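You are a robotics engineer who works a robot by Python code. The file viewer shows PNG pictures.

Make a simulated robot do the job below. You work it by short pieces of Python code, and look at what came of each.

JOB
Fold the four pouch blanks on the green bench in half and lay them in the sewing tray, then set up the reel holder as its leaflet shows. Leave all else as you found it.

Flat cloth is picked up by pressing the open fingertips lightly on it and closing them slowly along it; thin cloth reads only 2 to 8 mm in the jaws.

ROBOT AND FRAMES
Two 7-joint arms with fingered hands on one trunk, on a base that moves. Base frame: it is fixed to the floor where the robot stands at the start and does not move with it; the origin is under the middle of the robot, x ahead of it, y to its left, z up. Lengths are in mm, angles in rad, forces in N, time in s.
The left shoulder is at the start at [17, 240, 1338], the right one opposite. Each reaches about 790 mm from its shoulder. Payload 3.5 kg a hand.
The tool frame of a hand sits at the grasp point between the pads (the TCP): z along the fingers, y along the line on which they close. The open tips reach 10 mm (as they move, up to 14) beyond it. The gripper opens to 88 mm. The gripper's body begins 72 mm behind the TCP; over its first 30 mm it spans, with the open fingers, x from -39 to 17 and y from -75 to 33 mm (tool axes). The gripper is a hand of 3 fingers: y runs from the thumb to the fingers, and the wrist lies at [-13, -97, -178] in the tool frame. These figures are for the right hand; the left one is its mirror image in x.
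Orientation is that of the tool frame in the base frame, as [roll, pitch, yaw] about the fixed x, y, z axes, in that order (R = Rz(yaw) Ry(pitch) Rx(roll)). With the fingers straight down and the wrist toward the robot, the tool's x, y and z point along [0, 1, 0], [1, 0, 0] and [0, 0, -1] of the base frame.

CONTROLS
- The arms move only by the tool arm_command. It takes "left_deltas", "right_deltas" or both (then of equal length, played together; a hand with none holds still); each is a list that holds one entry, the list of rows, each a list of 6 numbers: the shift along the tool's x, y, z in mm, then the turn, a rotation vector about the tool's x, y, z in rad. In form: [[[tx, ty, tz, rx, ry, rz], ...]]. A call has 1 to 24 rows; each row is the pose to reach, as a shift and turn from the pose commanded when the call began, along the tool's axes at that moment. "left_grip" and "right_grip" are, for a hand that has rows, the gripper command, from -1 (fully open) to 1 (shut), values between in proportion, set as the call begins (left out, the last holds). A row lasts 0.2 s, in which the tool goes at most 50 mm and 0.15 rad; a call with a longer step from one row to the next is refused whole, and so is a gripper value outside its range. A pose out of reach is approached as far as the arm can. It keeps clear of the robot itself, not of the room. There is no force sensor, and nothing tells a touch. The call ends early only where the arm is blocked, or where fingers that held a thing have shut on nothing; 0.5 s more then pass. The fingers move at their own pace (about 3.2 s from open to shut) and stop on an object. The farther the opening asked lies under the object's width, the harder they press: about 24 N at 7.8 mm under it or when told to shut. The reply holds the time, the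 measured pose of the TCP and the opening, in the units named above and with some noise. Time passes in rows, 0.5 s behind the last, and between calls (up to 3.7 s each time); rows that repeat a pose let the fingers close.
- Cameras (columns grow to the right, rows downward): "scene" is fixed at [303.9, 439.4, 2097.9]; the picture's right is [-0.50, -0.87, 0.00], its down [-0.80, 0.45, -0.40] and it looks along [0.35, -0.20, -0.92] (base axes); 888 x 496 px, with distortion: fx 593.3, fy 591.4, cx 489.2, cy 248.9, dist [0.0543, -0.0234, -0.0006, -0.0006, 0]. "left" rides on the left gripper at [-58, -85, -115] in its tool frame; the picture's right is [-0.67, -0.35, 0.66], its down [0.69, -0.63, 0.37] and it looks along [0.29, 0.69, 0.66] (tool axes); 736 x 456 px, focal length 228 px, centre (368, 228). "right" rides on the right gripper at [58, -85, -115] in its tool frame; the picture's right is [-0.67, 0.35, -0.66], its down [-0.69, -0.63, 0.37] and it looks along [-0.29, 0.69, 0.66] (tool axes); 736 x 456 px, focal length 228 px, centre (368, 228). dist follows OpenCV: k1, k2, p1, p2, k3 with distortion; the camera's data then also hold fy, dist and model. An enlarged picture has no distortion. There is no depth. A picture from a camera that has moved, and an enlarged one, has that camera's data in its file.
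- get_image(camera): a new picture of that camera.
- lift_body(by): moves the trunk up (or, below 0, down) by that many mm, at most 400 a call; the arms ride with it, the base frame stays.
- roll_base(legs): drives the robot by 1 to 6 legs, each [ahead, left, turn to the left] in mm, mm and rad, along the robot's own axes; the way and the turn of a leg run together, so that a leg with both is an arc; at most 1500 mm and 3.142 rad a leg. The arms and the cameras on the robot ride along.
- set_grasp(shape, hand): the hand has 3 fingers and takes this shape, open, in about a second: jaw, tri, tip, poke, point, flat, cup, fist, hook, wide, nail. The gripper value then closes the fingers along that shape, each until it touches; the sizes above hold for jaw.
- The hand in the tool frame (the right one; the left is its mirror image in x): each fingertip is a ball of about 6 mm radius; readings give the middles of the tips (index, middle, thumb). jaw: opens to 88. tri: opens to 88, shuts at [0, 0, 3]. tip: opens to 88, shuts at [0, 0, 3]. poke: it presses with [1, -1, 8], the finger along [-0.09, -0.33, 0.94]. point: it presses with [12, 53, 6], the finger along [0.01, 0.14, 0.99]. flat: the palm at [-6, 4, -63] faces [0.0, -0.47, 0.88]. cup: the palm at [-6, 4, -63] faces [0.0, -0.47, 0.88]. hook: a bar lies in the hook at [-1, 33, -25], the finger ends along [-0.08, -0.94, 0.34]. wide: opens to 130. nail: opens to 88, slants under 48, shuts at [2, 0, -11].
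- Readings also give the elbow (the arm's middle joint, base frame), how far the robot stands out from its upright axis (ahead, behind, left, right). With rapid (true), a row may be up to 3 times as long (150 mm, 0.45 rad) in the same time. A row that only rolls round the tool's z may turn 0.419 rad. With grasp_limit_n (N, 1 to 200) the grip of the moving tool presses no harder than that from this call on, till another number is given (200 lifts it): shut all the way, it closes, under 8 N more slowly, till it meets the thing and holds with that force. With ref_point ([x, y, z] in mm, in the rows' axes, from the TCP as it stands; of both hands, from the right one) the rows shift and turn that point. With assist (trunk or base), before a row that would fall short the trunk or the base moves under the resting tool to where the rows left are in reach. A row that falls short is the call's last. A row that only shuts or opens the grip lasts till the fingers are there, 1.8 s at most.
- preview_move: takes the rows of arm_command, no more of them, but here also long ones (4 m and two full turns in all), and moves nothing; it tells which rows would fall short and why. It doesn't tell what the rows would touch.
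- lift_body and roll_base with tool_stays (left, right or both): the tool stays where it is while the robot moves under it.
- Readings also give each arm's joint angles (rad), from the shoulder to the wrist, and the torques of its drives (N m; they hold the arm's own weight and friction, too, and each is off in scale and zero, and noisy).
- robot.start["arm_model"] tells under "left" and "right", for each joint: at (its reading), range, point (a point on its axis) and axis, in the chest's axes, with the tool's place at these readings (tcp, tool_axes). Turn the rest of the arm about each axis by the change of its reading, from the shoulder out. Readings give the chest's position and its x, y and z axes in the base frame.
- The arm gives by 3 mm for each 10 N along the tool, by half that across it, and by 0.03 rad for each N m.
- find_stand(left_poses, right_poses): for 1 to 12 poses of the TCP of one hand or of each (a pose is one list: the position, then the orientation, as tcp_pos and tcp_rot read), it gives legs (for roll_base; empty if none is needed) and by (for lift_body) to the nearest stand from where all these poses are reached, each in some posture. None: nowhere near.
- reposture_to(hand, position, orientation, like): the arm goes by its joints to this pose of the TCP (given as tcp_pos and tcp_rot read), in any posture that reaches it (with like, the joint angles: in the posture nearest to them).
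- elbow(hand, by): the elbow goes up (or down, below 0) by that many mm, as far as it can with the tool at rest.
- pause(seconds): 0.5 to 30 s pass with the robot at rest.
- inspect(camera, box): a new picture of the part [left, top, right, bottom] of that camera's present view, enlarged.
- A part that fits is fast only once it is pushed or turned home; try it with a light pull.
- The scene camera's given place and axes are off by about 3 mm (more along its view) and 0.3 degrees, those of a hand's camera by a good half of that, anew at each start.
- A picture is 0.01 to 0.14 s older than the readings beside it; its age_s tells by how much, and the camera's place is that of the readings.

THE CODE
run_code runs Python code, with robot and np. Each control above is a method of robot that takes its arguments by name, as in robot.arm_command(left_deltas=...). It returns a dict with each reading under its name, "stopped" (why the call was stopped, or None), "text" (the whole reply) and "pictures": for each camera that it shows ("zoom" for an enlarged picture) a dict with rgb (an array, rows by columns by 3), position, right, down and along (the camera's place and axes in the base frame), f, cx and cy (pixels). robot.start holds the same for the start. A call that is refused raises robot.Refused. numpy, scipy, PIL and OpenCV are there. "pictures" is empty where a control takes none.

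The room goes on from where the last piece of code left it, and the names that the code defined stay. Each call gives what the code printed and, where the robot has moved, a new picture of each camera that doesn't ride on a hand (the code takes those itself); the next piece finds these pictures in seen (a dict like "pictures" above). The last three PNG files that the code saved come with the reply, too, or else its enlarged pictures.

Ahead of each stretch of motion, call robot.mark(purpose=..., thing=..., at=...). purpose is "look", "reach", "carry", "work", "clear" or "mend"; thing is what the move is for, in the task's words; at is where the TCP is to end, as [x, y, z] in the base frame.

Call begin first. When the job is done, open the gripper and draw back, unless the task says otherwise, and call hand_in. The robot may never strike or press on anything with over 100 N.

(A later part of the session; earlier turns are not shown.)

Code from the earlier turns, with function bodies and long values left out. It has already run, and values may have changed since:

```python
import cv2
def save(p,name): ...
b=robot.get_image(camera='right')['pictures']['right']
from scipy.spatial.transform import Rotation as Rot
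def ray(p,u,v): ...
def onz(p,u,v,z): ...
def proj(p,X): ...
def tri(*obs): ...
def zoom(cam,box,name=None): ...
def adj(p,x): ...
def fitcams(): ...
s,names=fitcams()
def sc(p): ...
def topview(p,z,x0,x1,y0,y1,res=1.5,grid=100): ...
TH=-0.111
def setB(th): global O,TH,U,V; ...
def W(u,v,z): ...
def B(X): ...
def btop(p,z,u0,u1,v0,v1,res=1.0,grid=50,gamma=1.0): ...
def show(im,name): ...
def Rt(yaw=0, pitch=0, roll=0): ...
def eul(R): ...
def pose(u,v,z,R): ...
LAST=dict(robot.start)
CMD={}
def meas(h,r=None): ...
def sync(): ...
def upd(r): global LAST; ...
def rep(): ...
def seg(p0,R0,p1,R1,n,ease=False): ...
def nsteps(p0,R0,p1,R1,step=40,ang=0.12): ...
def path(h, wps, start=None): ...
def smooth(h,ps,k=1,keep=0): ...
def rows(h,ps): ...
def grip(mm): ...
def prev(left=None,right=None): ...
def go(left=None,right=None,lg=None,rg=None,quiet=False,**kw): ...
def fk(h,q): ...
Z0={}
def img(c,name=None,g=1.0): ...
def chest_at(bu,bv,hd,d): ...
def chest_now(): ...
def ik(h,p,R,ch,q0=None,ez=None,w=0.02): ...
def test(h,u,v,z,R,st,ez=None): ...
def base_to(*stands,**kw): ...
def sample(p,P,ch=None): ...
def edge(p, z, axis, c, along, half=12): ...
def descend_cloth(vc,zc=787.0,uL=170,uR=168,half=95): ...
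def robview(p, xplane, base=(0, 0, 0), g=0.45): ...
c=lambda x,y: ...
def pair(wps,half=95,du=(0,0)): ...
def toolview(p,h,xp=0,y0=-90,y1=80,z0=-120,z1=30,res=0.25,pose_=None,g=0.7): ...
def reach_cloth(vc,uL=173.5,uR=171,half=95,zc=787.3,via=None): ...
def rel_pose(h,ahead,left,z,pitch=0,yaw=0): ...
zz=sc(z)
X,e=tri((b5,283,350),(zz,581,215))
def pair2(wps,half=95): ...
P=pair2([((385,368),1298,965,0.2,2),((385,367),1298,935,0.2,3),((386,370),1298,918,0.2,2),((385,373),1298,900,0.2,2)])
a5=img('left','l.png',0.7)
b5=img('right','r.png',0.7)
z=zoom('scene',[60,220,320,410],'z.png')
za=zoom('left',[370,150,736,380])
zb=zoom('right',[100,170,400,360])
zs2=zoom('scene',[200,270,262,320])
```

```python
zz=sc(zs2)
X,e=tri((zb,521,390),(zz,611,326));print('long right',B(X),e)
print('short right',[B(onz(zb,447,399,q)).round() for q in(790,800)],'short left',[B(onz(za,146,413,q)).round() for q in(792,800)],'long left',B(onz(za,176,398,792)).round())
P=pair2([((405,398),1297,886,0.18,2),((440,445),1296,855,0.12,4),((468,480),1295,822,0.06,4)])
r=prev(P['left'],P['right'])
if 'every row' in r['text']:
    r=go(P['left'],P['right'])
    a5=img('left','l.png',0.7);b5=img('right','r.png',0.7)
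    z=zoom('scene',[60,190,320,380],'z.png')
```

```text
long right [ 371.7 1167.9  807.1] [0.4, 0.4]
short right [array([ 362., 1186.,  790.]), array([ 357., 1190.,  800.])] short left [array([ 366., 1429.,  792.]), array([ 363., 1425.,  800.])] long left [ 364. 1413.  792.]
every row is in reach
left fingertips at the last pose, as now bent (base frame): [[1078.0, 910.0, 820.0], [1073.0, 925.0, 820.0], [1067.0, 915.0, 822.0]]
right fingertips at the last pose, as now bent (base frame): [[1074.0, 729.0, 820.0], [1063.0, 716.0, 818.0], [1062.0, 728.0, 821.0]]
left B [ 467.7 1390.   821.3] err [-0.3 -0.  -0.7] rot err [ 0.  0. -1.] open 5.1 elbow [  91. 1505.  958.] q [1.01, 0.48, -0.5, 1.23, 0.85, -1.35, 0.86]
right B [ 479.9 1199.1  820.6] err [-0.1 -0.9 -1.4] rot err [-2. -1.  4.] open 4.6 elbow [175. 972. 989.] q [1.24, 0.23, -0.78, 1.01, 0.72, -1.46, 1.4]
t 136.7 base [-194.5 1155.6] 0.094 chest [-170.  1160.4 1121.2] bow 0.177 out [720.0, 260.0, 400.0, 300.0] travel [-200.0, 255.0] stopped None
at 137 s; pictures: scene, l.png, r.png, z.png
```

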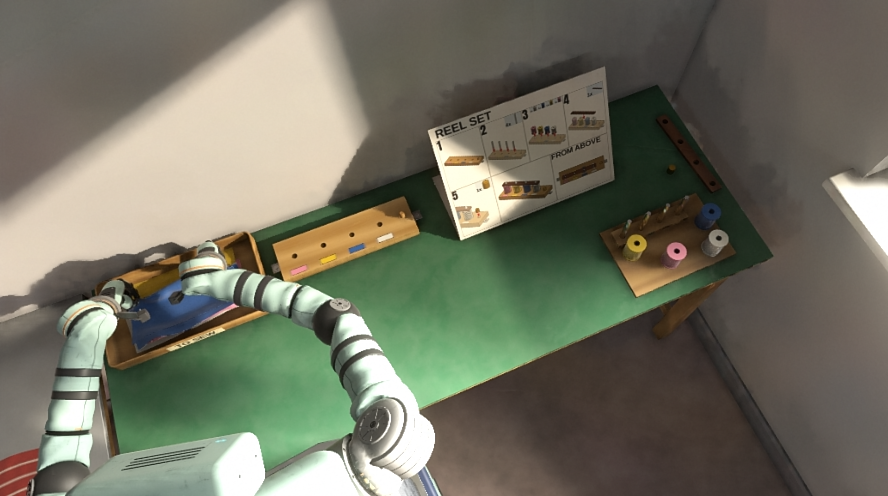

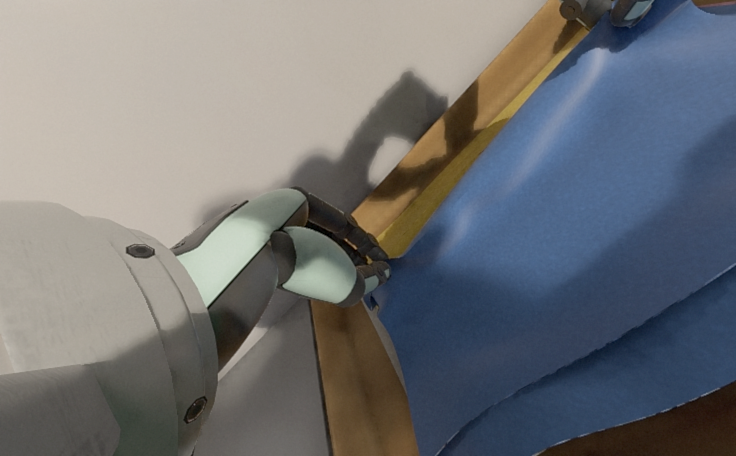

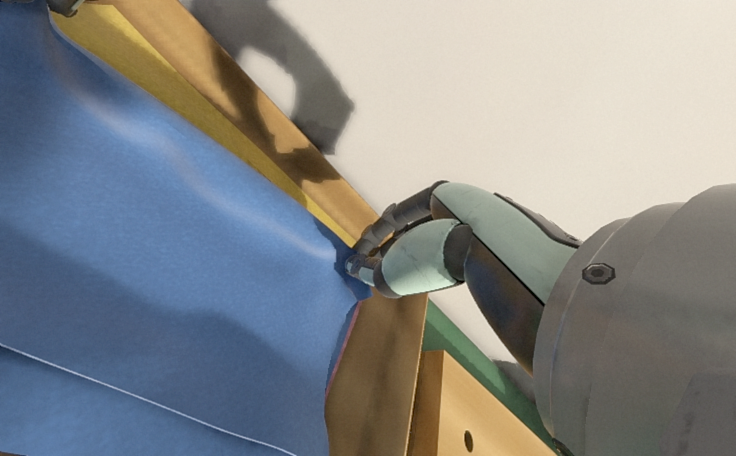

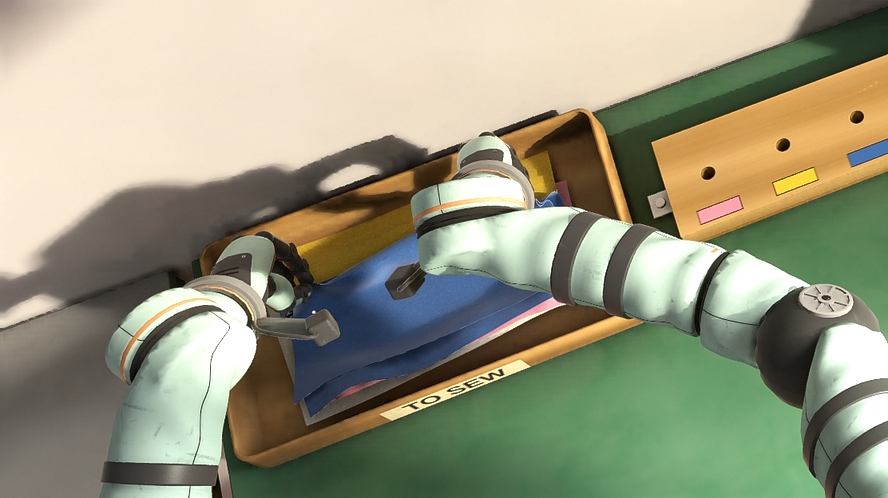

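```python
show(btop(sc(z),802,330,560,1120,1480,0.5),'b.png')
P=pair2([((470,483),1295,812,0.06,2)])
r=go(P['left'],P['right'],quiet=True)
robot.mark(purpose='clear',thing='blue pouch blank',at=[float(x) for x in W(440,1200,900)])
P=pair2([((474,486),1295,812,0.06,3),((487,496),1295,815,0.08,3),((495,502),1295,828,0.1,2),((470,475),1295,880,0.2,2),((380,380),1280,930,0.2,3)])
r=prev(P['left'],P['right'])
if 'every row' in r['text']:
    r=go(P['left'],P['right'],lg=grip(26),rg=grip(26))
    a5=img('left','l.png',0.7);b5=img('right','r.png',0.7)
    z=zoom('scene',[60,190,320,380],'z.png')
```

```text
every row is in reach
left fingertips at the last pose, as now bent (base frame): [[989.0, 905.0, 929.0], [984.0, 920.0, 929.0], [978.0, 909.0, 930.0]]
right fingertips at the last pose, as now bent (base frame): [[973.0, 725.0, 930.0], [962.0, 712.0, 927.0], [961.0, 724.0, 930.0]]
left B [ 379.2 1374.6  929.7] err [-0.8 -0.4 -0.3] rot err [-0. -3.  1.] open 25.3 elbow [  56. 1549.  945.] q [0.87, 0.61, -0.39, 1.89, 0.97, -1.8, 1.22]
right B [ 379.8 1184.4  929. ] err [-0.2 -0.6 -1. ] rot err [ 2. -1.  0.] open 27.1 elbow [156. 933. 952.] q [1.06, 0.3, -0.65, 1.76, 0.85, -2.17, 1.74]
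t 140.7 base [-194.5 1155.6] 0.094 chest [-171.7 1160.2 1121.5] bow 0.175 out [640.0, 260.0, 440.0, 320.0] travel [-200.0, 255.0] stopped None
at 141 s; pictures: scene, l.png, r.png, z.png
```

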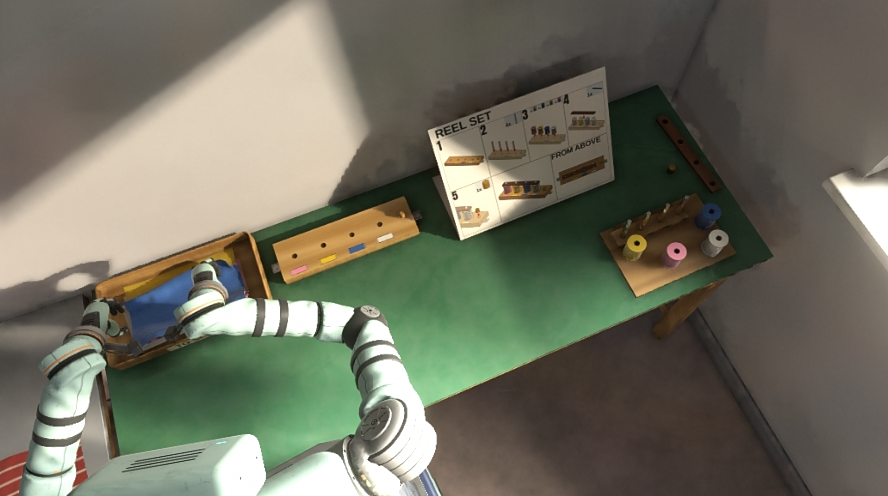

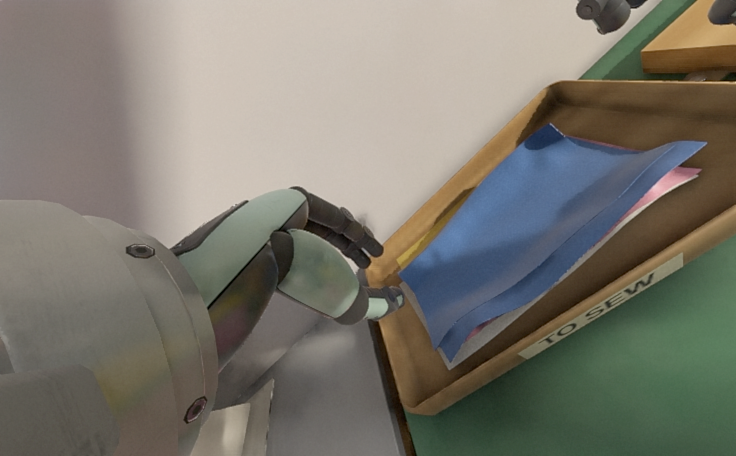

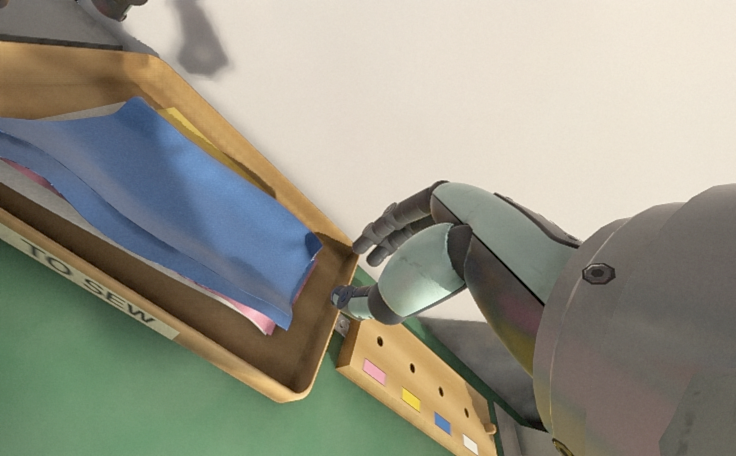

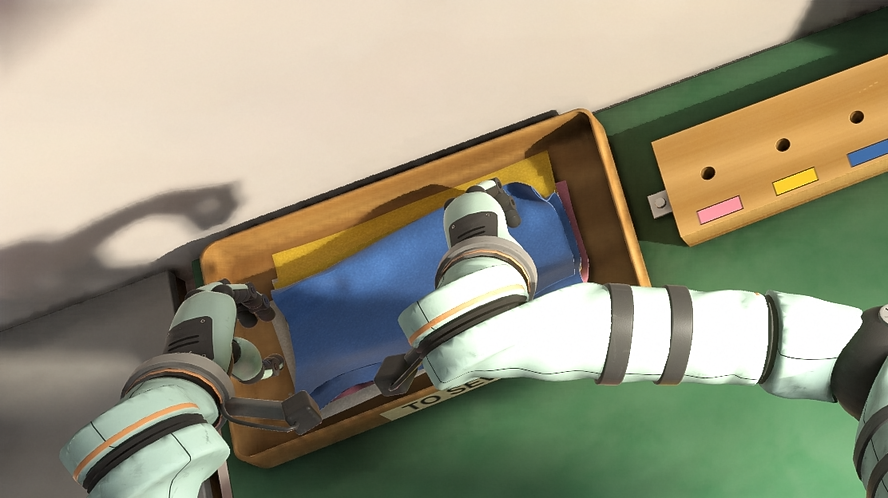

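```python
S=sc(img('scene'))
print('skirting',[B(onz(S,*uv,0)).round() for uv in((690,320),(750,405),(806,495))],[B(onz(S,*uv,80)).round() for uv in((697,315),(760,400),(818,490))])
for q in(800,900,1000,1100): print('sill',q,[B(onz(S,*uv,q)).round() for uv in((823,183),(887,265),(838,172),(887,175))])
show((255*(b['rgb']/255.)**0.7).astype(np.uint8),'a.png')
HL,HR=sc(Z0['holdL']),sc(Z0['holdR'])
show(np.vstack([btop(HL,805.7,385,500,930,1100,0.2,10),btop(HR,805.7,385,500,740,910,0.2,10)]),'b.png')
zoom('scene',[740,100,888,330],'c.png');
```

```text
skirting [array([ 51., -80.,   0.]), array([-289., -108.,    0.]), array([-596., -112.,    0.])] [array([ 46., -77.,  80.]), array([-286., -111.,   80.]), array([-585., -118.,   80.])]
sill 800 [array([ 116., -211.,  800.]), array([-122., -213.,  800.]), array([ 128., -262.,  800.]), array([  73., -365.,  800.])]
sill 900 [array([  89., -130.,  900.]), array([-131., -132.,  900.]), array([  99., -178.,  900.]), array([  49., -272.,  900.])]
sill 1000 [array([  61.,  -50., 1000.]), array([-141.,  -51., 1000.]), array([  71.,  -93., 1000.]), array([  25., -180., 1000.])]
sill 1100 [array([  34.,   31., 1100.]), array([-150.,   29., 1100.]), array([  43.,   -9., 1100.]), array([   1.,  -88., 1100.])]
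at 141 s; pictures: a.png, b.png, c.png
```

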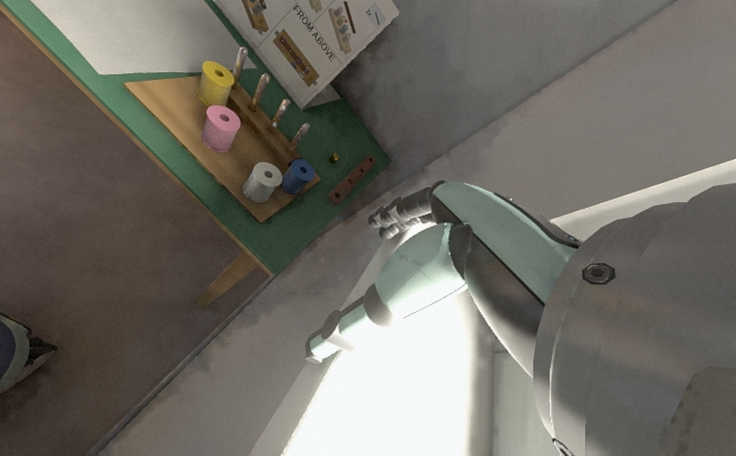

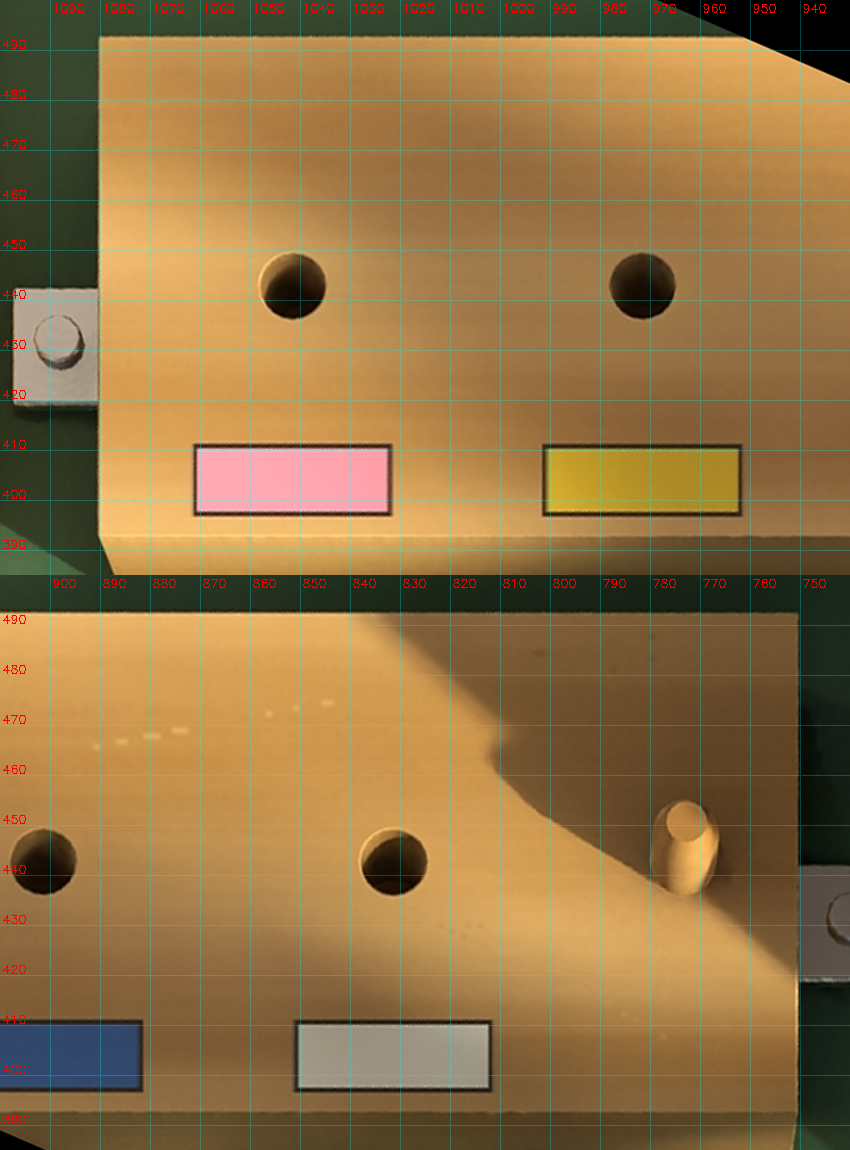

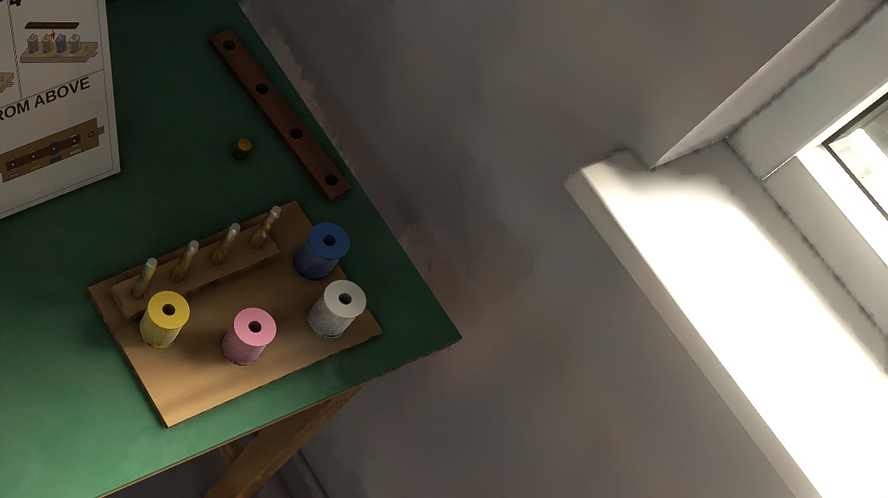

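```python
PZ,RZ,BZ,CZ=[sc(Z0[k]) for k in('pins','reels','bar','cap')]
show(np.vstack([btop(PZ,883.2,125,200,140,345,0.2,10,0.7),btop(PZ,805,140,215,140,345,0.2,10,0.7)]),'a.png')
show(btop(RZ,843.6,40,180,70,340,0.25,10,0.7),'b.png')
show(np.hstack([btop(BZ,791,205,485,-5,60,0.28,10,0.5),btop(CZ,799,260,340,60,140,0.08,10,0.5)]),'c.png')
for k in('yel','pink','white','blue','p1','p2','p3','p4','cap','h4','h3'): print(k,B(s.x[18+3*names.index(k):21+3*names.index(k)]) if False else '',end='')
sol,names=fitcams()
for i,k in enumerate(names): print(k,B(sol.x[18+3*i:21+3*i]))
```

```text
yel pink white blue p1 p2 p3 p4 cap h4 h3 corner [246.7 673.4 660.3]
yel [672.7 902.3 286.6]
pink [539.8 813.8 387.1]
white [500.4 706.1 423.5]
blue [640.9 672.4 322.6]
p1 [741.3 904.6 303.3]
p2 [731.2 843.5 313.6]
p3 [724.5 783.8 320.5]
p4 [721.4 723.3 323.7]
boardNL [536.3 956.4 271.6]
boardNR [444.5 672.2 405.6]
clothFR [1208.7 1047.6 -199.8]
cap [1085.6  650.9  -50.9]
h4 [855.4 572.5  99.3]
h3 [1043.7  561.   -28.9]
at 141 s; pictures: a.png, b.png, c.png
```

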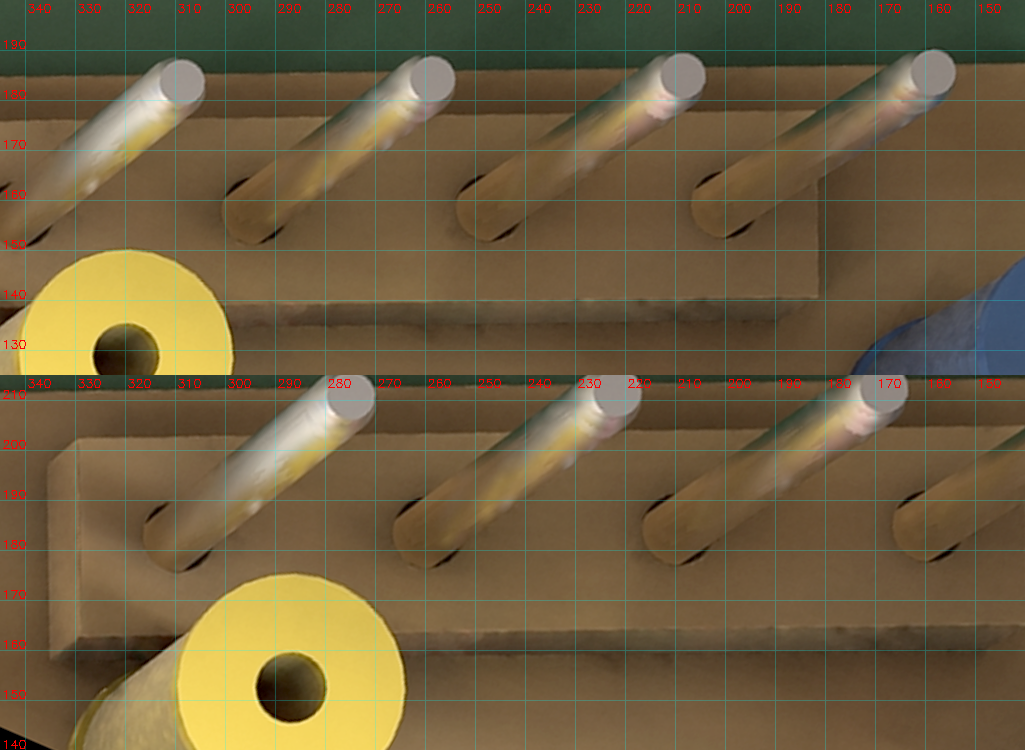

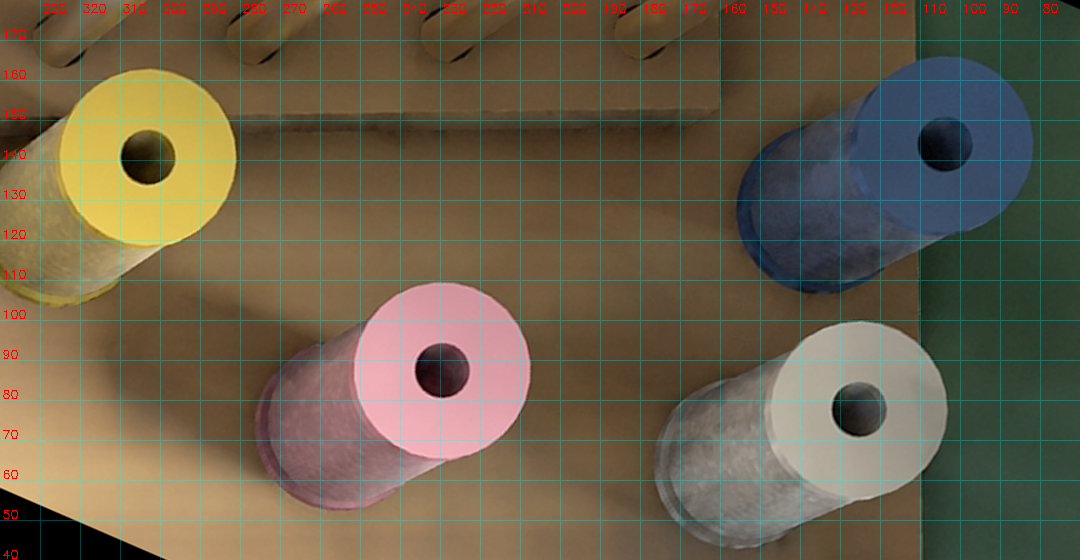

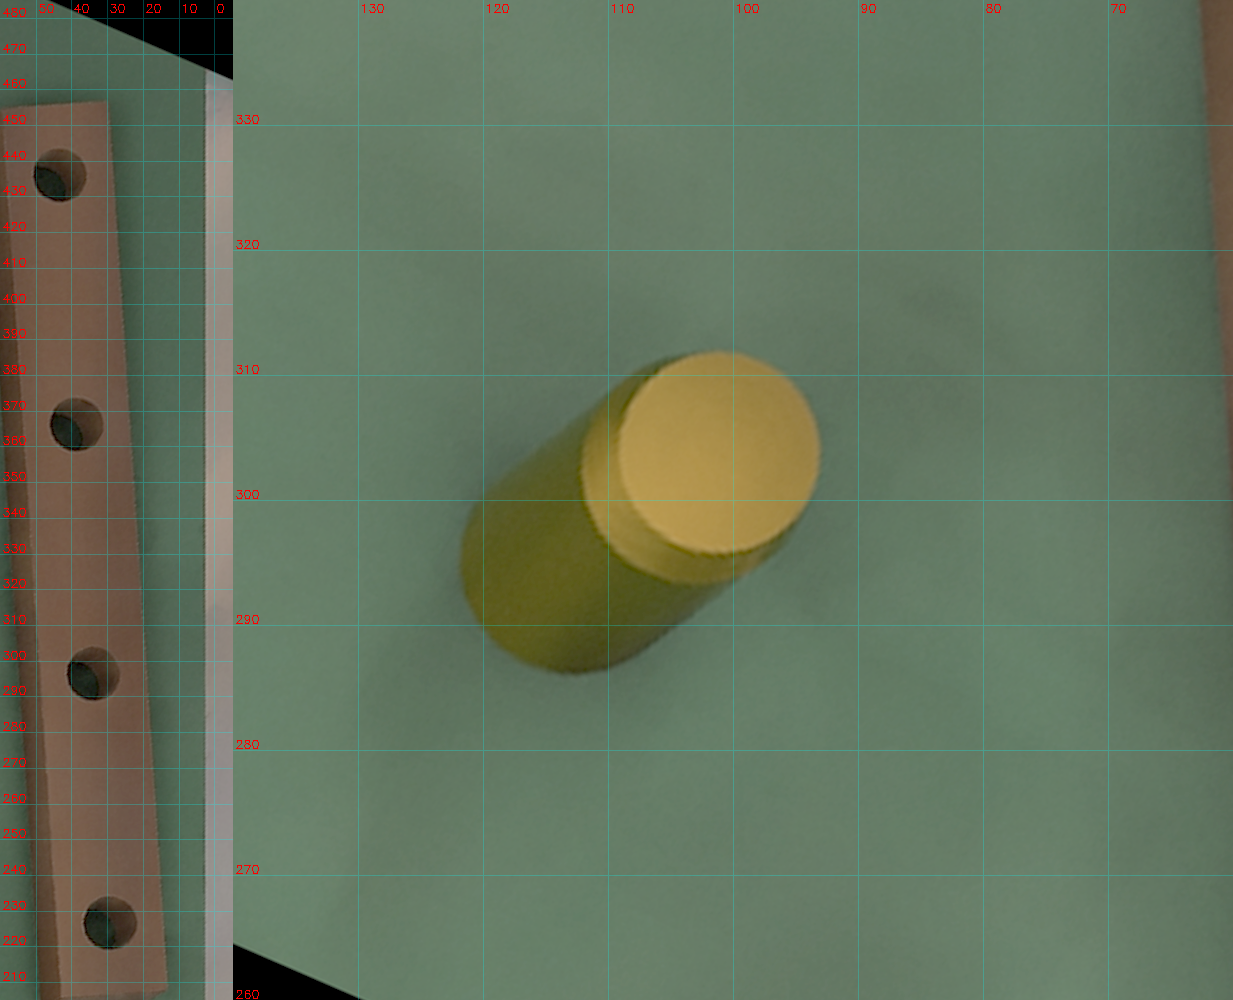

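```python
def chest_at(bu,bv,hd,d=210):
    bow=np.interp(d,[0,120,210],[0.008,0.076,0.176]);cx=np.interp(d,[0,120,210],[-26,-5,24.5]);h=TH+hd
    Rc=Rot.from_euler('z',h).as_matrix()@Rot.from_euler('y',bow).as_matrix()
    return W(bu,bv,np.interp(d,[0,120,210],[1337,1214,1121.5]))+Rot.from_euler('z',h).apply([cx,0,0]),Rc
def test(h,u,v,z,R,st,ez=None,q0=None):
    q,e,el=ik(h,W(u,v,z),R,chest_at(*st),q0,ez);print(h,(u,v,z),st,'err %.1f'%e,'q',q.round(2).tolist(),'elbow',el.round())
PIN=[(184.0,308.6),(184.3,258.5),(184.8,208.4),(185.6,158.3)]
HOLE=[(442.6,1041.4),(442.6,971.4),(442.6,901.3),(442.6,831.4)]
for st in[(-240,420,-0.3,210),(-240,420,-0.3,120)]:
  for zz_ in(865,930):
    test('left',*PIN[0],zz_,Rt(-0.7),st);test('left',*PIN[1],zz_,Rt(-0.7),st)
    test('right',*PIN[3],zz_,Rt(0),st);test('right',*PIN[2],zz_,Rt(0),st)
  test('left',87.5,229.6,836,Rt(-0.8),st);test('right',77.7,125.5,836,Rt(0.3),st)
for st in[(-200,920,0,210),(-200,920,0,120)]:
  for zz_ in(865,):
    test('left',*HOLE[0],zz_,Rt(-0.35),st);test('left',*HOLE[1],zz_,Rt(-0.35),st)
    test('right',*HOLE[2],zz_,Rt(0.35),st);test('right',*HOLE[3],zz_,Rt(0.35),st)
  test('right',442.6,773.3,818,Rt(0.1),st)
```

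```text
left (184.0, 308.6, 865) (-240, 420, -0.3, 210) err 0.0 q [0.79, 0.37, -0.7, 2.14, 1.09, -2.15, 1.47] elbow [108. 626. 894.]
left (184.3, 258.5, 865) (-240, 420, -0.3, 210) err 0.0 q [0.86, 0.23, -0.73, 1.98, 1.01, -2.13, 1.45] elbow [107. 578. 898.]
right (185.6, 158.3, 865) (-240, 420, -0.3, 210) err 0.0 q [0.71, 0.63, -0.51, 2.13, 1.15, -1.94, 1.28] elbow [-112.  -17.  916.]
right (184.8, 208.4, 865) (-240, 420, -0.3, 210) err 0.0 q [0.78, 0.54, -0.63, 2.14, 1.13, -2.04, 1.44] elbow [-86.   7. 913.]
left (184.0, 308.6, 930) (-240, 420, -0.3, 210) err 0.0 q [1.06, 0.51, -0.75, 2.19, 1.42, -2.25, 1.75] elbow [168. 626. 967.]
left (184.3, 258.5, 930) (-240, 420, -0.3, 210) err 0.0 q [1.07, 0.3, -0.73, 2.02, 1.33, -2.31, 1.7] elbow [153. 569. 952.]
right (185.6, 158.3, 930) (-240, 420, -0.3, 210) err 0.0 q [0.84, 0.64, -0.43, 2.17, 1.42, -2.19, 1.45] elbow [-79. -21. 944.]
right (184.8, 208.4, 930) (-240, 420, -0.3, 210) err 0.0 q [0.93, 0.57, -0.56, 2.18, 1.41, -2.27, 1.63] elbow [-51.   1. 948.]
left (87.5, 229.6, 836) (-240, 420, -0.3, 210) err 0.0 q [0.74, 0.08, -0.92, 2.03, 0.85, -2.18, 1.5] elbow [ 55. 553. 866.]
right (77.7, 125.5, 836) (-240, 420, -0.3, 210) err 0.0 q [0.27, 0.76, -0.25, 2.39, 1.26, -1.72, 0.76] elbow [-244.  -35.  895.]
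left (184.0, 308.6, 865) (-240, 420, -0.3, 120) err 0.0 q [0.61, 0.38, -0.83, 1.88, 0.76, -1.66, 1.2] elbow [ 60. 654. 976.]
left (184.3, 258.5, 865) (-240, 420, -0.3, 120) err 0.0 q [0.7, 0.25, -0.86, 1.72, 0.73, -1.65, 1.22] elbow [ 67. 607. 983.]
right (185.6, 158.3, 865) (-240, 420, -0.3, 120) err 0.0 q [0.62, 0.66, -0.75, 1.87, 0.87, -1.46, 1.13] elbow [-149.  -14. 1014.]
right (184.8, 208.4, 865) (-240, 420, -0.3, 120) err 0.0 q [0.67, 0.57, -0.85, 1.88, 0.83, -1.55, 1.27] elbow [-127.    8. 1009.]
left (184.0, 308.6, 930) (-240, 420, -0.3, 120) err 0.0 q [0.7, 0.37, -0.75, 1.99, 0.96, -1.91, 1.31] elbow [ 81. 641. 993.]
left (184.3, 258.5, 930) (-240, 420, -0.3, 120) err 0.0 q [0.78, 0.24, -0.78, 1.83, 0.91, -1.89, 1.32] elbow [  84.  595. 1000.]
right (185.6, 158.3, 930) (-240, 420, -0.3, 120) err 0.0 q [0.65, 0.63, -0.61, 1.97, 1.05, -1.72, 1.17] elbow [-136.  -10. 1019.]
right (184.8, 208.4, 930) (-240, 420, -0.3, 120) err 0.0 q [0.71, 0.54, -0.71, 1.98, 1.01, -1.81, 1.32] elbow [-113.   12. 1015.]
left (87.5, 229.6, 836) (-240, 420, -0.3, 120) err 0.0 q [0.62, 0.16, -1.06, 1.78, 0.6, -1.67, 1.32] elbow [ 33. 590. 961.]
right (77.7, 125.5, 836) (-240, 420, -0.3, 120) err 0.0 q [0.37, 0.99, -0.76, 2.11, 0.91, -1.08, 0.75] elbow [-250.  -72. 1047.]
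left (442.6, 1041.4, 865) (-200, 920, 0, 210) err 0.0 q [1.02, 0.47, -0.46, 1.4, 1.08, -1.57, 0.75] elbow [ 125. 1236.  960.]
left (442.6, 971.4, 865) (-200, 920, 0, 210) err 0.0 q [1.11, 0.34, -0.54, 1.31, 0.99, -1.56, 0.85] elbow [ 140. 1190.  967.]
right (442.6, 901.3, 865) (-200, 920, 0, 210) err 0.0 q [1.17, 0.31, -0.62, 1.25, 0.99, -1.52, 0.91] elbow [148. 668. 979.]
right (442.6, 831.4, 865) (-200, 920, 0, 210) err 0.0 q [1.07, 0.44, -0.53, 1.37, 1.06, -1.55, 0.81] elbow [133. 621. 967.]
right (442.6, 773.3, 818) (-200, 920, 0, 210) err 0.0 q [0.97, 0.53, -0.58, 1.39, 0.93, -1.48, 1.03] elbow [114. 590. 953.]
left (442.6, 1041.4, 865) (-200, 920, 0, 120) err 0.0 q [0.94, 0.36, -0.57, 1.02, 0.94, -1.16, 0.5] elbow [  96. 1209. 1048.]
left (442.6, 971.4, 865) (-200, 920, 0, 120) err 0.0 q [1.03, 0.23, -0.63, 0.91, 0.85, -1.13, 0.61] elbow [ 108. 1161. 1059.]
right (442.6, 901.3, 865) (-200, 920, 0, 120) err 0.0 q [1.1, 0.19, -0.75, 0.82, 0.88, -1.07, 0.67] elbow [ 116.  701. 1075.]
right (442.6, 831.4, 865) (-200, 920, 0, 120) err 0.0 q [1.0, 0.34, -0.68, 0.99, 0.94, -1.12, 0.59] elbow [ 105.  647. 1060.]
right (442.6, 773.3, 818) (-200, 920, 0, 120) err 0.0 q [0.94, 0.4, -0.76, 0.95, 0.81, -1.03, 0.85] elbow [  94.  626. 1049.]
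at 141 s; pictures: none, as the robot has not moved
```

```python
def for_stand(st,p,R):
    # the pose now that will be (p,R) once the base stands at st
    x,y,hd=LAST['robot x, y, heading'];Rz=Rot.from_euler('z',hd-(TH+st[2])).as_matrix()
    return np.array([x,y,0])+Rz@(p-W(st[0],st[1],0)),Rz@R
def both(tl,tr,n=None,sm=1,step=40):
    T={h:t for h,t in(('left',tl),('right',tr)) if t}
    k=len(next(iter(T.values())))
    ns=[max(nsteps(*(CMD[h] if i==0 else T[h][i-1][:2]),*T[h][i][:2],step=step) for h in T) if len(next(iter(T.values()))[i])<3 else next(iter(T.values()))[i][2] for i in range(k)]
    P={h:path(h,[(w[0],w[1],m) for w,m in zip(T[h],ns)]) for h in T}
    if sm: P={h:smooth(h,P[h],sm) for h in P}
    return P
def run(P,check=True,**kw):
    if check and max(len(v) for v in P.values())<=24:
        k={h+'_deltas':rows(h,P[h]) for h in P};r=robot.preview_move(**k)
        if 'every row' not in r['text']: print('PREVIEW',r['text']);raise RuntimeError('not in reach')
    return go(P.get('left'),P.get('right'),**kw)
STP=(-232,510,-0.3);STH=(-200,915,0.0)
YL,YR=-0.7,-0.1
for h,pp,yw in(('left',PIN[0],YL),('left',PIN[1],YL),('right',PIN[3],YR),('right',PIN[2],YR)): test(h,*pp,865,Rt(yw),STP+(120,))
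robot.mark(purpose='reach',thing='pins of the reel holder',at=[float(x) for x in W(*PIN[3],865)])
r=upd(robot.lift_body(by=90,tool_stays='both'));sync();rep()
P=both([for_stand(STP,W(*PIN[0],935),Rt(YL))],[for_stand(STP,W(*PIN[3],935),Rt(YR))])
r=run(P,lg=grip(32),rg=grip(32))
```

```text
left (184.0, 308.6, 865) (-232, 510, -0.3, 120) err 0.0 q [0.77, 0.15, -0.9, 1.6, 0.69, -1.63, 1.25] elbow [ 75. 660. 990.]
left (184.3, 258.5, 865) (-232, 510, -0.3, 120) err 0.0 q [0.87, 0.02, -0.91, 1.38, 0.66, -1.56, 1.25] elbow [  74.  612. 1008.]
right (185.6, 158.3, 865) (-232, 510, -0.3, 120) err 0.0 q [0.52, 0.77, -0.59, 1.83, 0.93, -1.37, 0.99] elbow [-179.   50. 1022.]
right (184.8, 208.4, 865) (-232, 510, -0.3, 120) err 0.0 q [0.56, 0.72, -0.69, 1.88, 0.87, -1.46, 1.16] elbow [-161.   63. 1017.]
left B [ 379.2 1374.1  928.8] err [0. 0. 0.] rot err [0. 0. 0.] open 25.3 elbow [  11. 1538. 1021.] q [0.71, 0.55, -0.54, 1.65, 0.72, -1.4, 1.07]
right B [ 379.4 1184.4  928. ] err [0. 0. 0.] rot err [0. 0. 0.] open 27.1 elbow [ 121.  916. 1044.] q [0.95, 0.32, -0.86, 1.52, 0.64, -1.73, 1.69]
t 142.8 base [-194.5 1155.6] 0.094 chest [-200.7 1157.4 1214.2] bow 0.077 out [640.0, 260.0, 440.0, 340.0] travel [-290.0, 165.0] stopped None
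left B [ 267.  1129.3  936.2] err [0.1 0.  1.2] rot err [-1. -1.  3.] open 31.1 elbow [  63. 1422. 1029.] q [0.93, 0.2, -0.89, 1.72, 0.94, -1.84, 1.42]
right B [326.4 989.6 936.5] err [ 0.3 -1.5  1.5] rot err [-1. -4.  2.] open 32.2 elbow [  57.  726. 1081.] q [0.68, 0.95, -0.65, 1.96, 1.14, -1.47, 1.16]
t 145.3 base [-194.5 1155.6] 0.094 chest [-201.  1155.4 1213.8] bow 0.076 out [560.0, 260.0, 310.0, 530.0] travel [-290.0, 165.0] stopped None
at 145 s; pictures: scene
```

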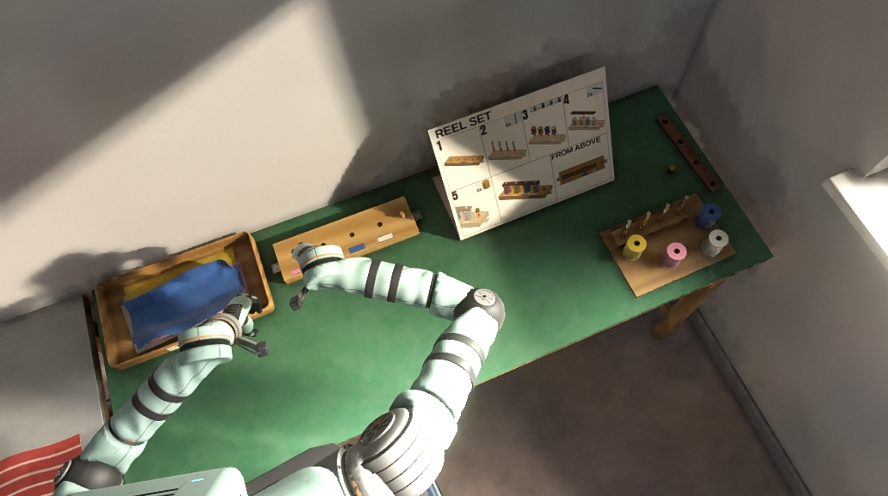

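```python
VH1={'left':(img('left'),dict(LAST)),'right':(img('right'),dict(LAST))}
r=base_to((-232,522,-0.3))
a6=img('left','l.png',0.6);b6=img('right','r.png',0.6)
z=zoom('scene',[60,190,320,380]);show(btop(sc(z),800,330,560,1120,1480,0.5),'a.png')
```

```text
left B [185.2 314.5 936. ] err [0. 0. 0.] rot err [0. 0. 0.] open 31.1 elbow [ 109.  663. 1029.] q [0.93, 0.2, -0.89, 1.72, 0.94, -1.85, 1.42]
right B [186.3 162.6 935.6] err [0. 0. 0.] rot err [0. 0. 0.] open 32.2 elbow [-164.   23. 1081.] q [0.68, 0.96, -0.65, 1.96, 1.13, -1.47, 1.16]
t 149.3 base [-232.   517.8] -0.296 chest [-237.   518.  1213.8] bow 0.077 out [560.0, 260.0, 310.0, 530.0] travel [-289.0, 165.0] stopped None
at 149 s; pictures: scene, l.png, r.png, a.png
```

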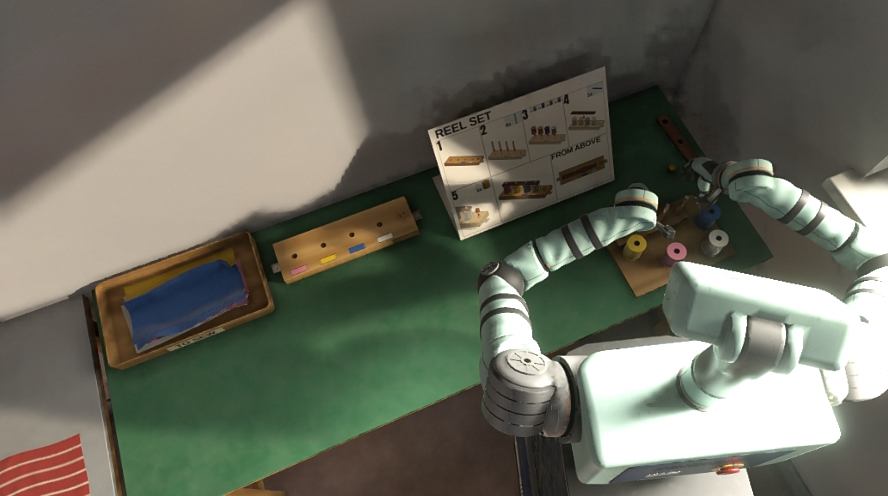

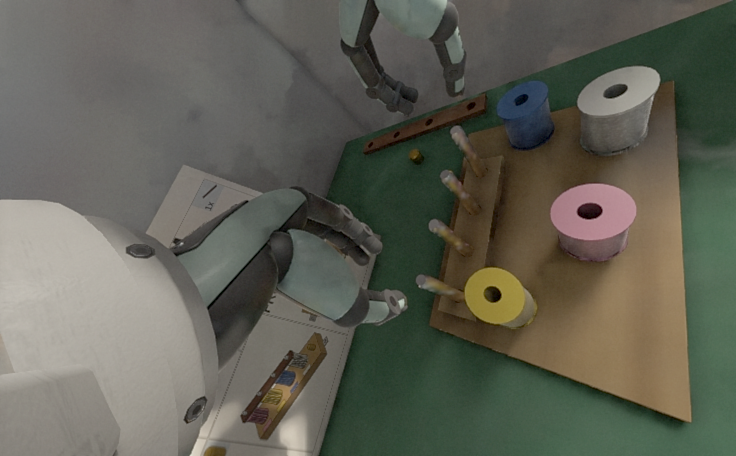

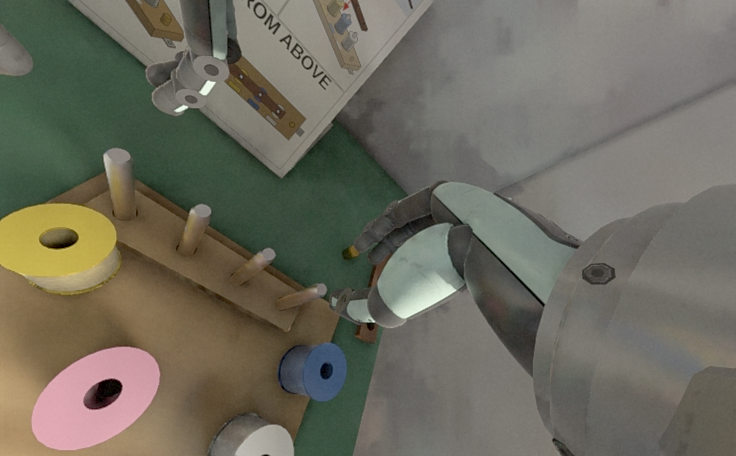

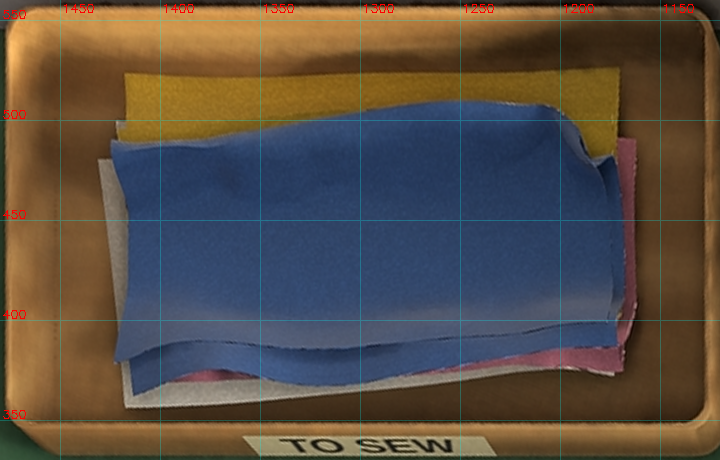

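```python
def zat(cam,X,half_mm,p=None,minpx=None):
    p=p or img(cam);uv=proj(p,X);uv=np.atleast_2d(uv)
    P=np.atleast_2d(X);pts=np.vstack([P+d*half_mm for d in np.vstack([np.eye(3),-np.eye(3)])]);uv=proj(p,pts)
    H,Wd=p['rgb'].shape[:2]
    x0,y0=np.floor(uv.min(0));x1,y1=np.ceil(uv.max(0))
    bx=[max(0,x0),max(0,y0),min(Wd,x1),min(H,y1)]
    q=zoom(cam,bx)
    return sc(q) if cam=='scene' else q
def tile(p,u,v,z,half=12,res=0.1,g=0.6,circ=(),grid=5):
    im=btop(p,z,u-half,u+half,v-half,v+half,res,0,g);c=int(half/res)
    for r_ in circ: cv2.circle(im,(c,c),int(round(r_/res)),(255,0,0),1,cv2.LINE_AA)
    for k in range(-int(half),int(half)+1):
        L=4 if k%5 else 9
        cv2.line(im,(int(c+k/res),c-L),(int(c+k/res),c+L),(0,255,255),1);cv2.line(im,(c-L,int(c+k/res)),(c+L,int(c+k/res)),(0,255,255),1)
    return im
ZP={}
rowsim=[]
for cam,p in(('left',a6),('right',b6)):
    ts=[]
    for i,(u,v) in enumerate(PIN):
        ZP[cam,i]=zat(cam,W(u,v,883),14,p);ts.append(tile(ZP[cam,i],u,v,883.2,circ=(4.5,)))
    rowsim.append(np.hstack(ts))
show(np.vstack(rowsim),'a.png')
print(B(a6['position']),B(b6['position']))
```

```text
[  82.7  323.4 1051.3] [ 106.7  229.  1049.8]
at 149 s; pictures: a.png
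```

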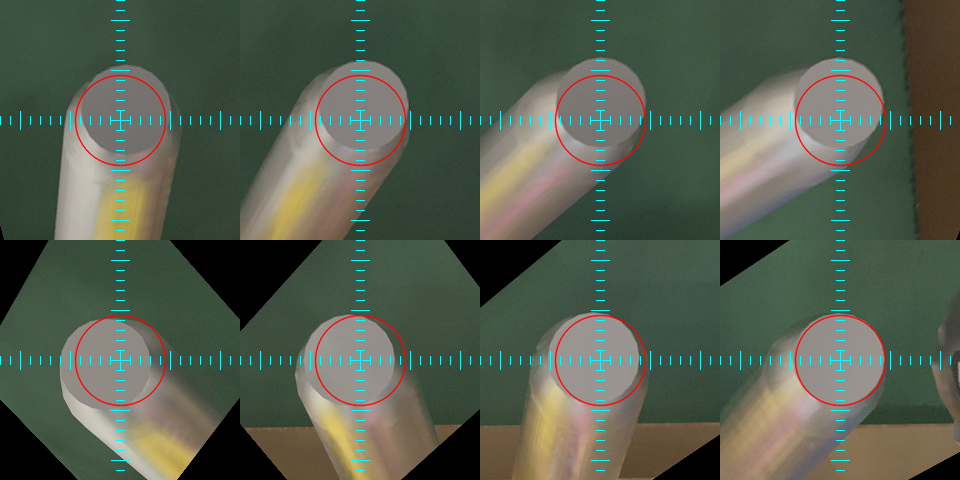

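```python
def tcp_for(h,X,R,off=(2,0,0)):
    o=np.array(off,float)*([1,1,1] if h=='left' else [-1,1,1])
    return np.array(X)-R@o
tl=tcp_for('left',W(*PIN[0],866),Rt(YL));tr=tcp_for('right',W(*PIN[3],866),Rt(YR))
P=both([(tl+[0,0,35],Rt(YL),2),(tl,Rt(YL),3)],[(tr+[0,0,35],Rt(YR),2),(tr,Rt(YR),3)],sm=0)
r=run(P)
r=go([CMD['left']]*6,[CMD['right']]*6,lg=1,rg=1,grasp_limit_n=20)
print(LAST['left_fingertips'],LAST['right_fingertips'])
a7=img('left','l.png',0.6);b7=img('right','r.png',0.6)
zl=zoom('left',[330,200,500,340]);zr=zoom('right',[250,200,420,340])
show((255*(np.vstack([zl['rgb'],zr['rgb']])/255.)**0.6).astype(np.uint8),'a.png')
```

```text
left B [182.6 308.3 866. ] err [-0.1  1.3  0. ] rot err [ 0. -3.  3.] open 31.1 elbow [  93.  666. 1010.] q [0.86, 0.18, -1.0, 1.58, 0.75, -1.6, 1.35]
right B [185.8 161.3 866.6] err [-0.   1.   0.6] rot err [-3. -3.  3.] open 32.2 elbow [-175.   39. 1049.] q [0.58, 0.88, -0.7, 1.84, 0.94, -1.3, 1.07]
t 151.2 base [-232.   517.9] -0.296 chest [-237.1  519.1 1213.8] bow 0.076 out [560.0, 260.0, 310.0, 520.0] travel [-289.0, 165.0] stopped None
left B [182.6 308.2 865.9] err [-0.1  1.2 -0.1] rot err [-1. -1.  3.] open 4.6 elbow [  93.  666. 1010.] q [0.86, 0.18, -1.0, 1.58, 0.75, -1.6, 1.35]
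right B [187.  161.1 866.7] err [1.2 0.8 0.7] rot err [-3. -3.  3.] open 0.5 elbow [-174.   39. 1049.] q [0.58, 0.87, -0.7, 1.84, 0.94, -1.29, 1.06]
t 154.3 base [-232.   517.9] -0.296 chest [-237.1  519.  1213.8] bow 0.076 out [550.0, 260.0, 310.0, 520.0] travel [-289.0, 165.0] stopped None
[[-1.9, 7.2, 3.1], [11.6, 7.8, 2.7], [-1.2, -8.5, 2.0]] [[3.6, -2.1, 2.5], [-9.6, 9.5, 4.6], [-0.7, -6.6, 1.3]]
at 154 s; pictures: scene, l.png, r.png, a.png
```

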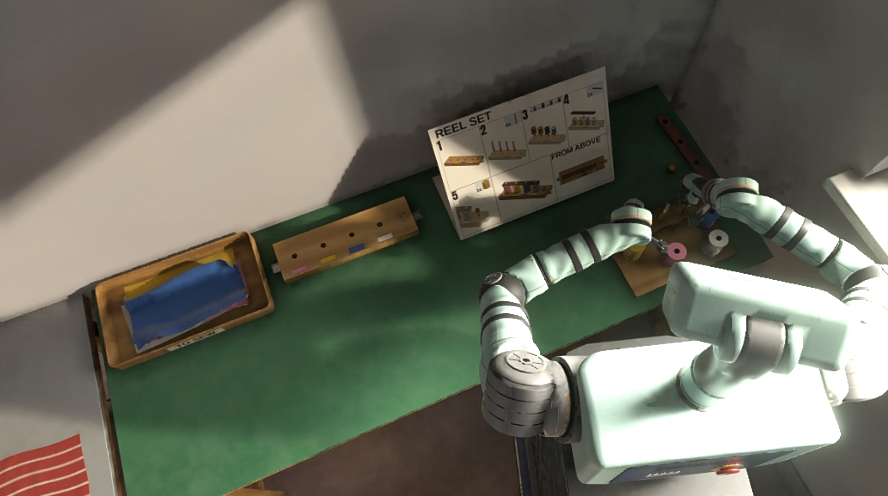

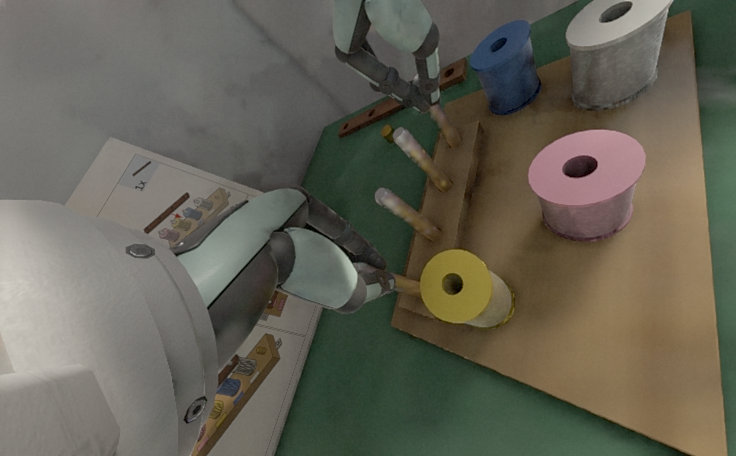

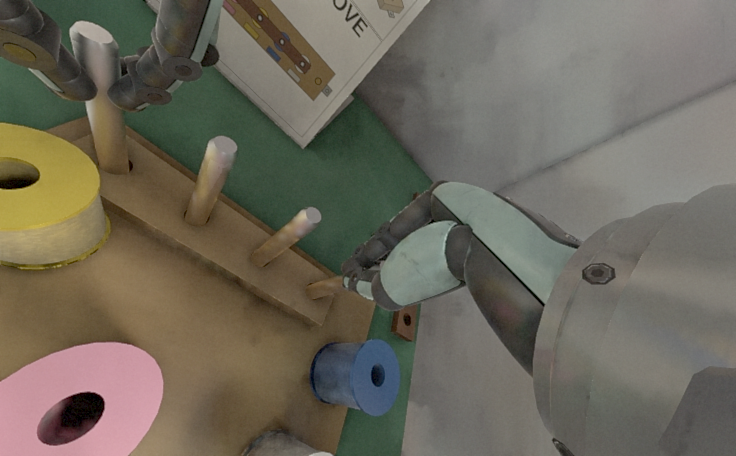

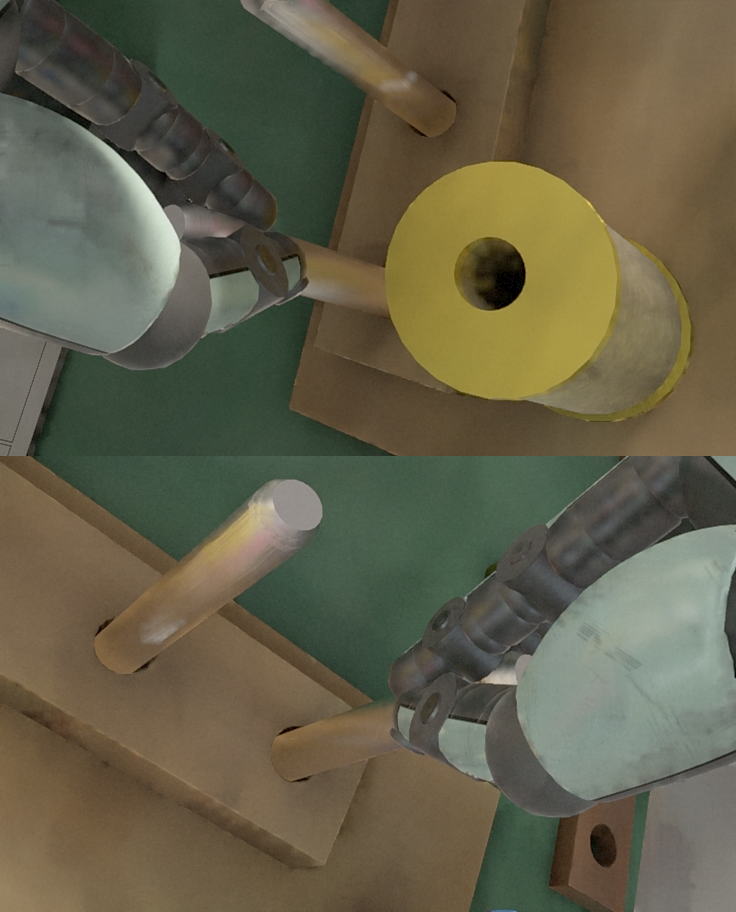

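```python
zl2=zoom('left',[370,40,490,160]);zr2=zoom('right',[30,0,210,190])
show((255*(np.vstack([zl2['rgb'],zr2['rgb']])/255.)**0.55).astype(np.uint8),'a.png')
show(np.hstack([tile(zr2,*PIN[0],884.5,circ=(4.5,),res=0.06),tile(zl2,*PIN[3],884.5,circ=(4.5,),res=0.06),tile(zr,*PIN[3],884.5,circ=(4.5,),res=0.06)]),'b.png')
```

```text
at 154 s; pictures: a.png, b.png
```

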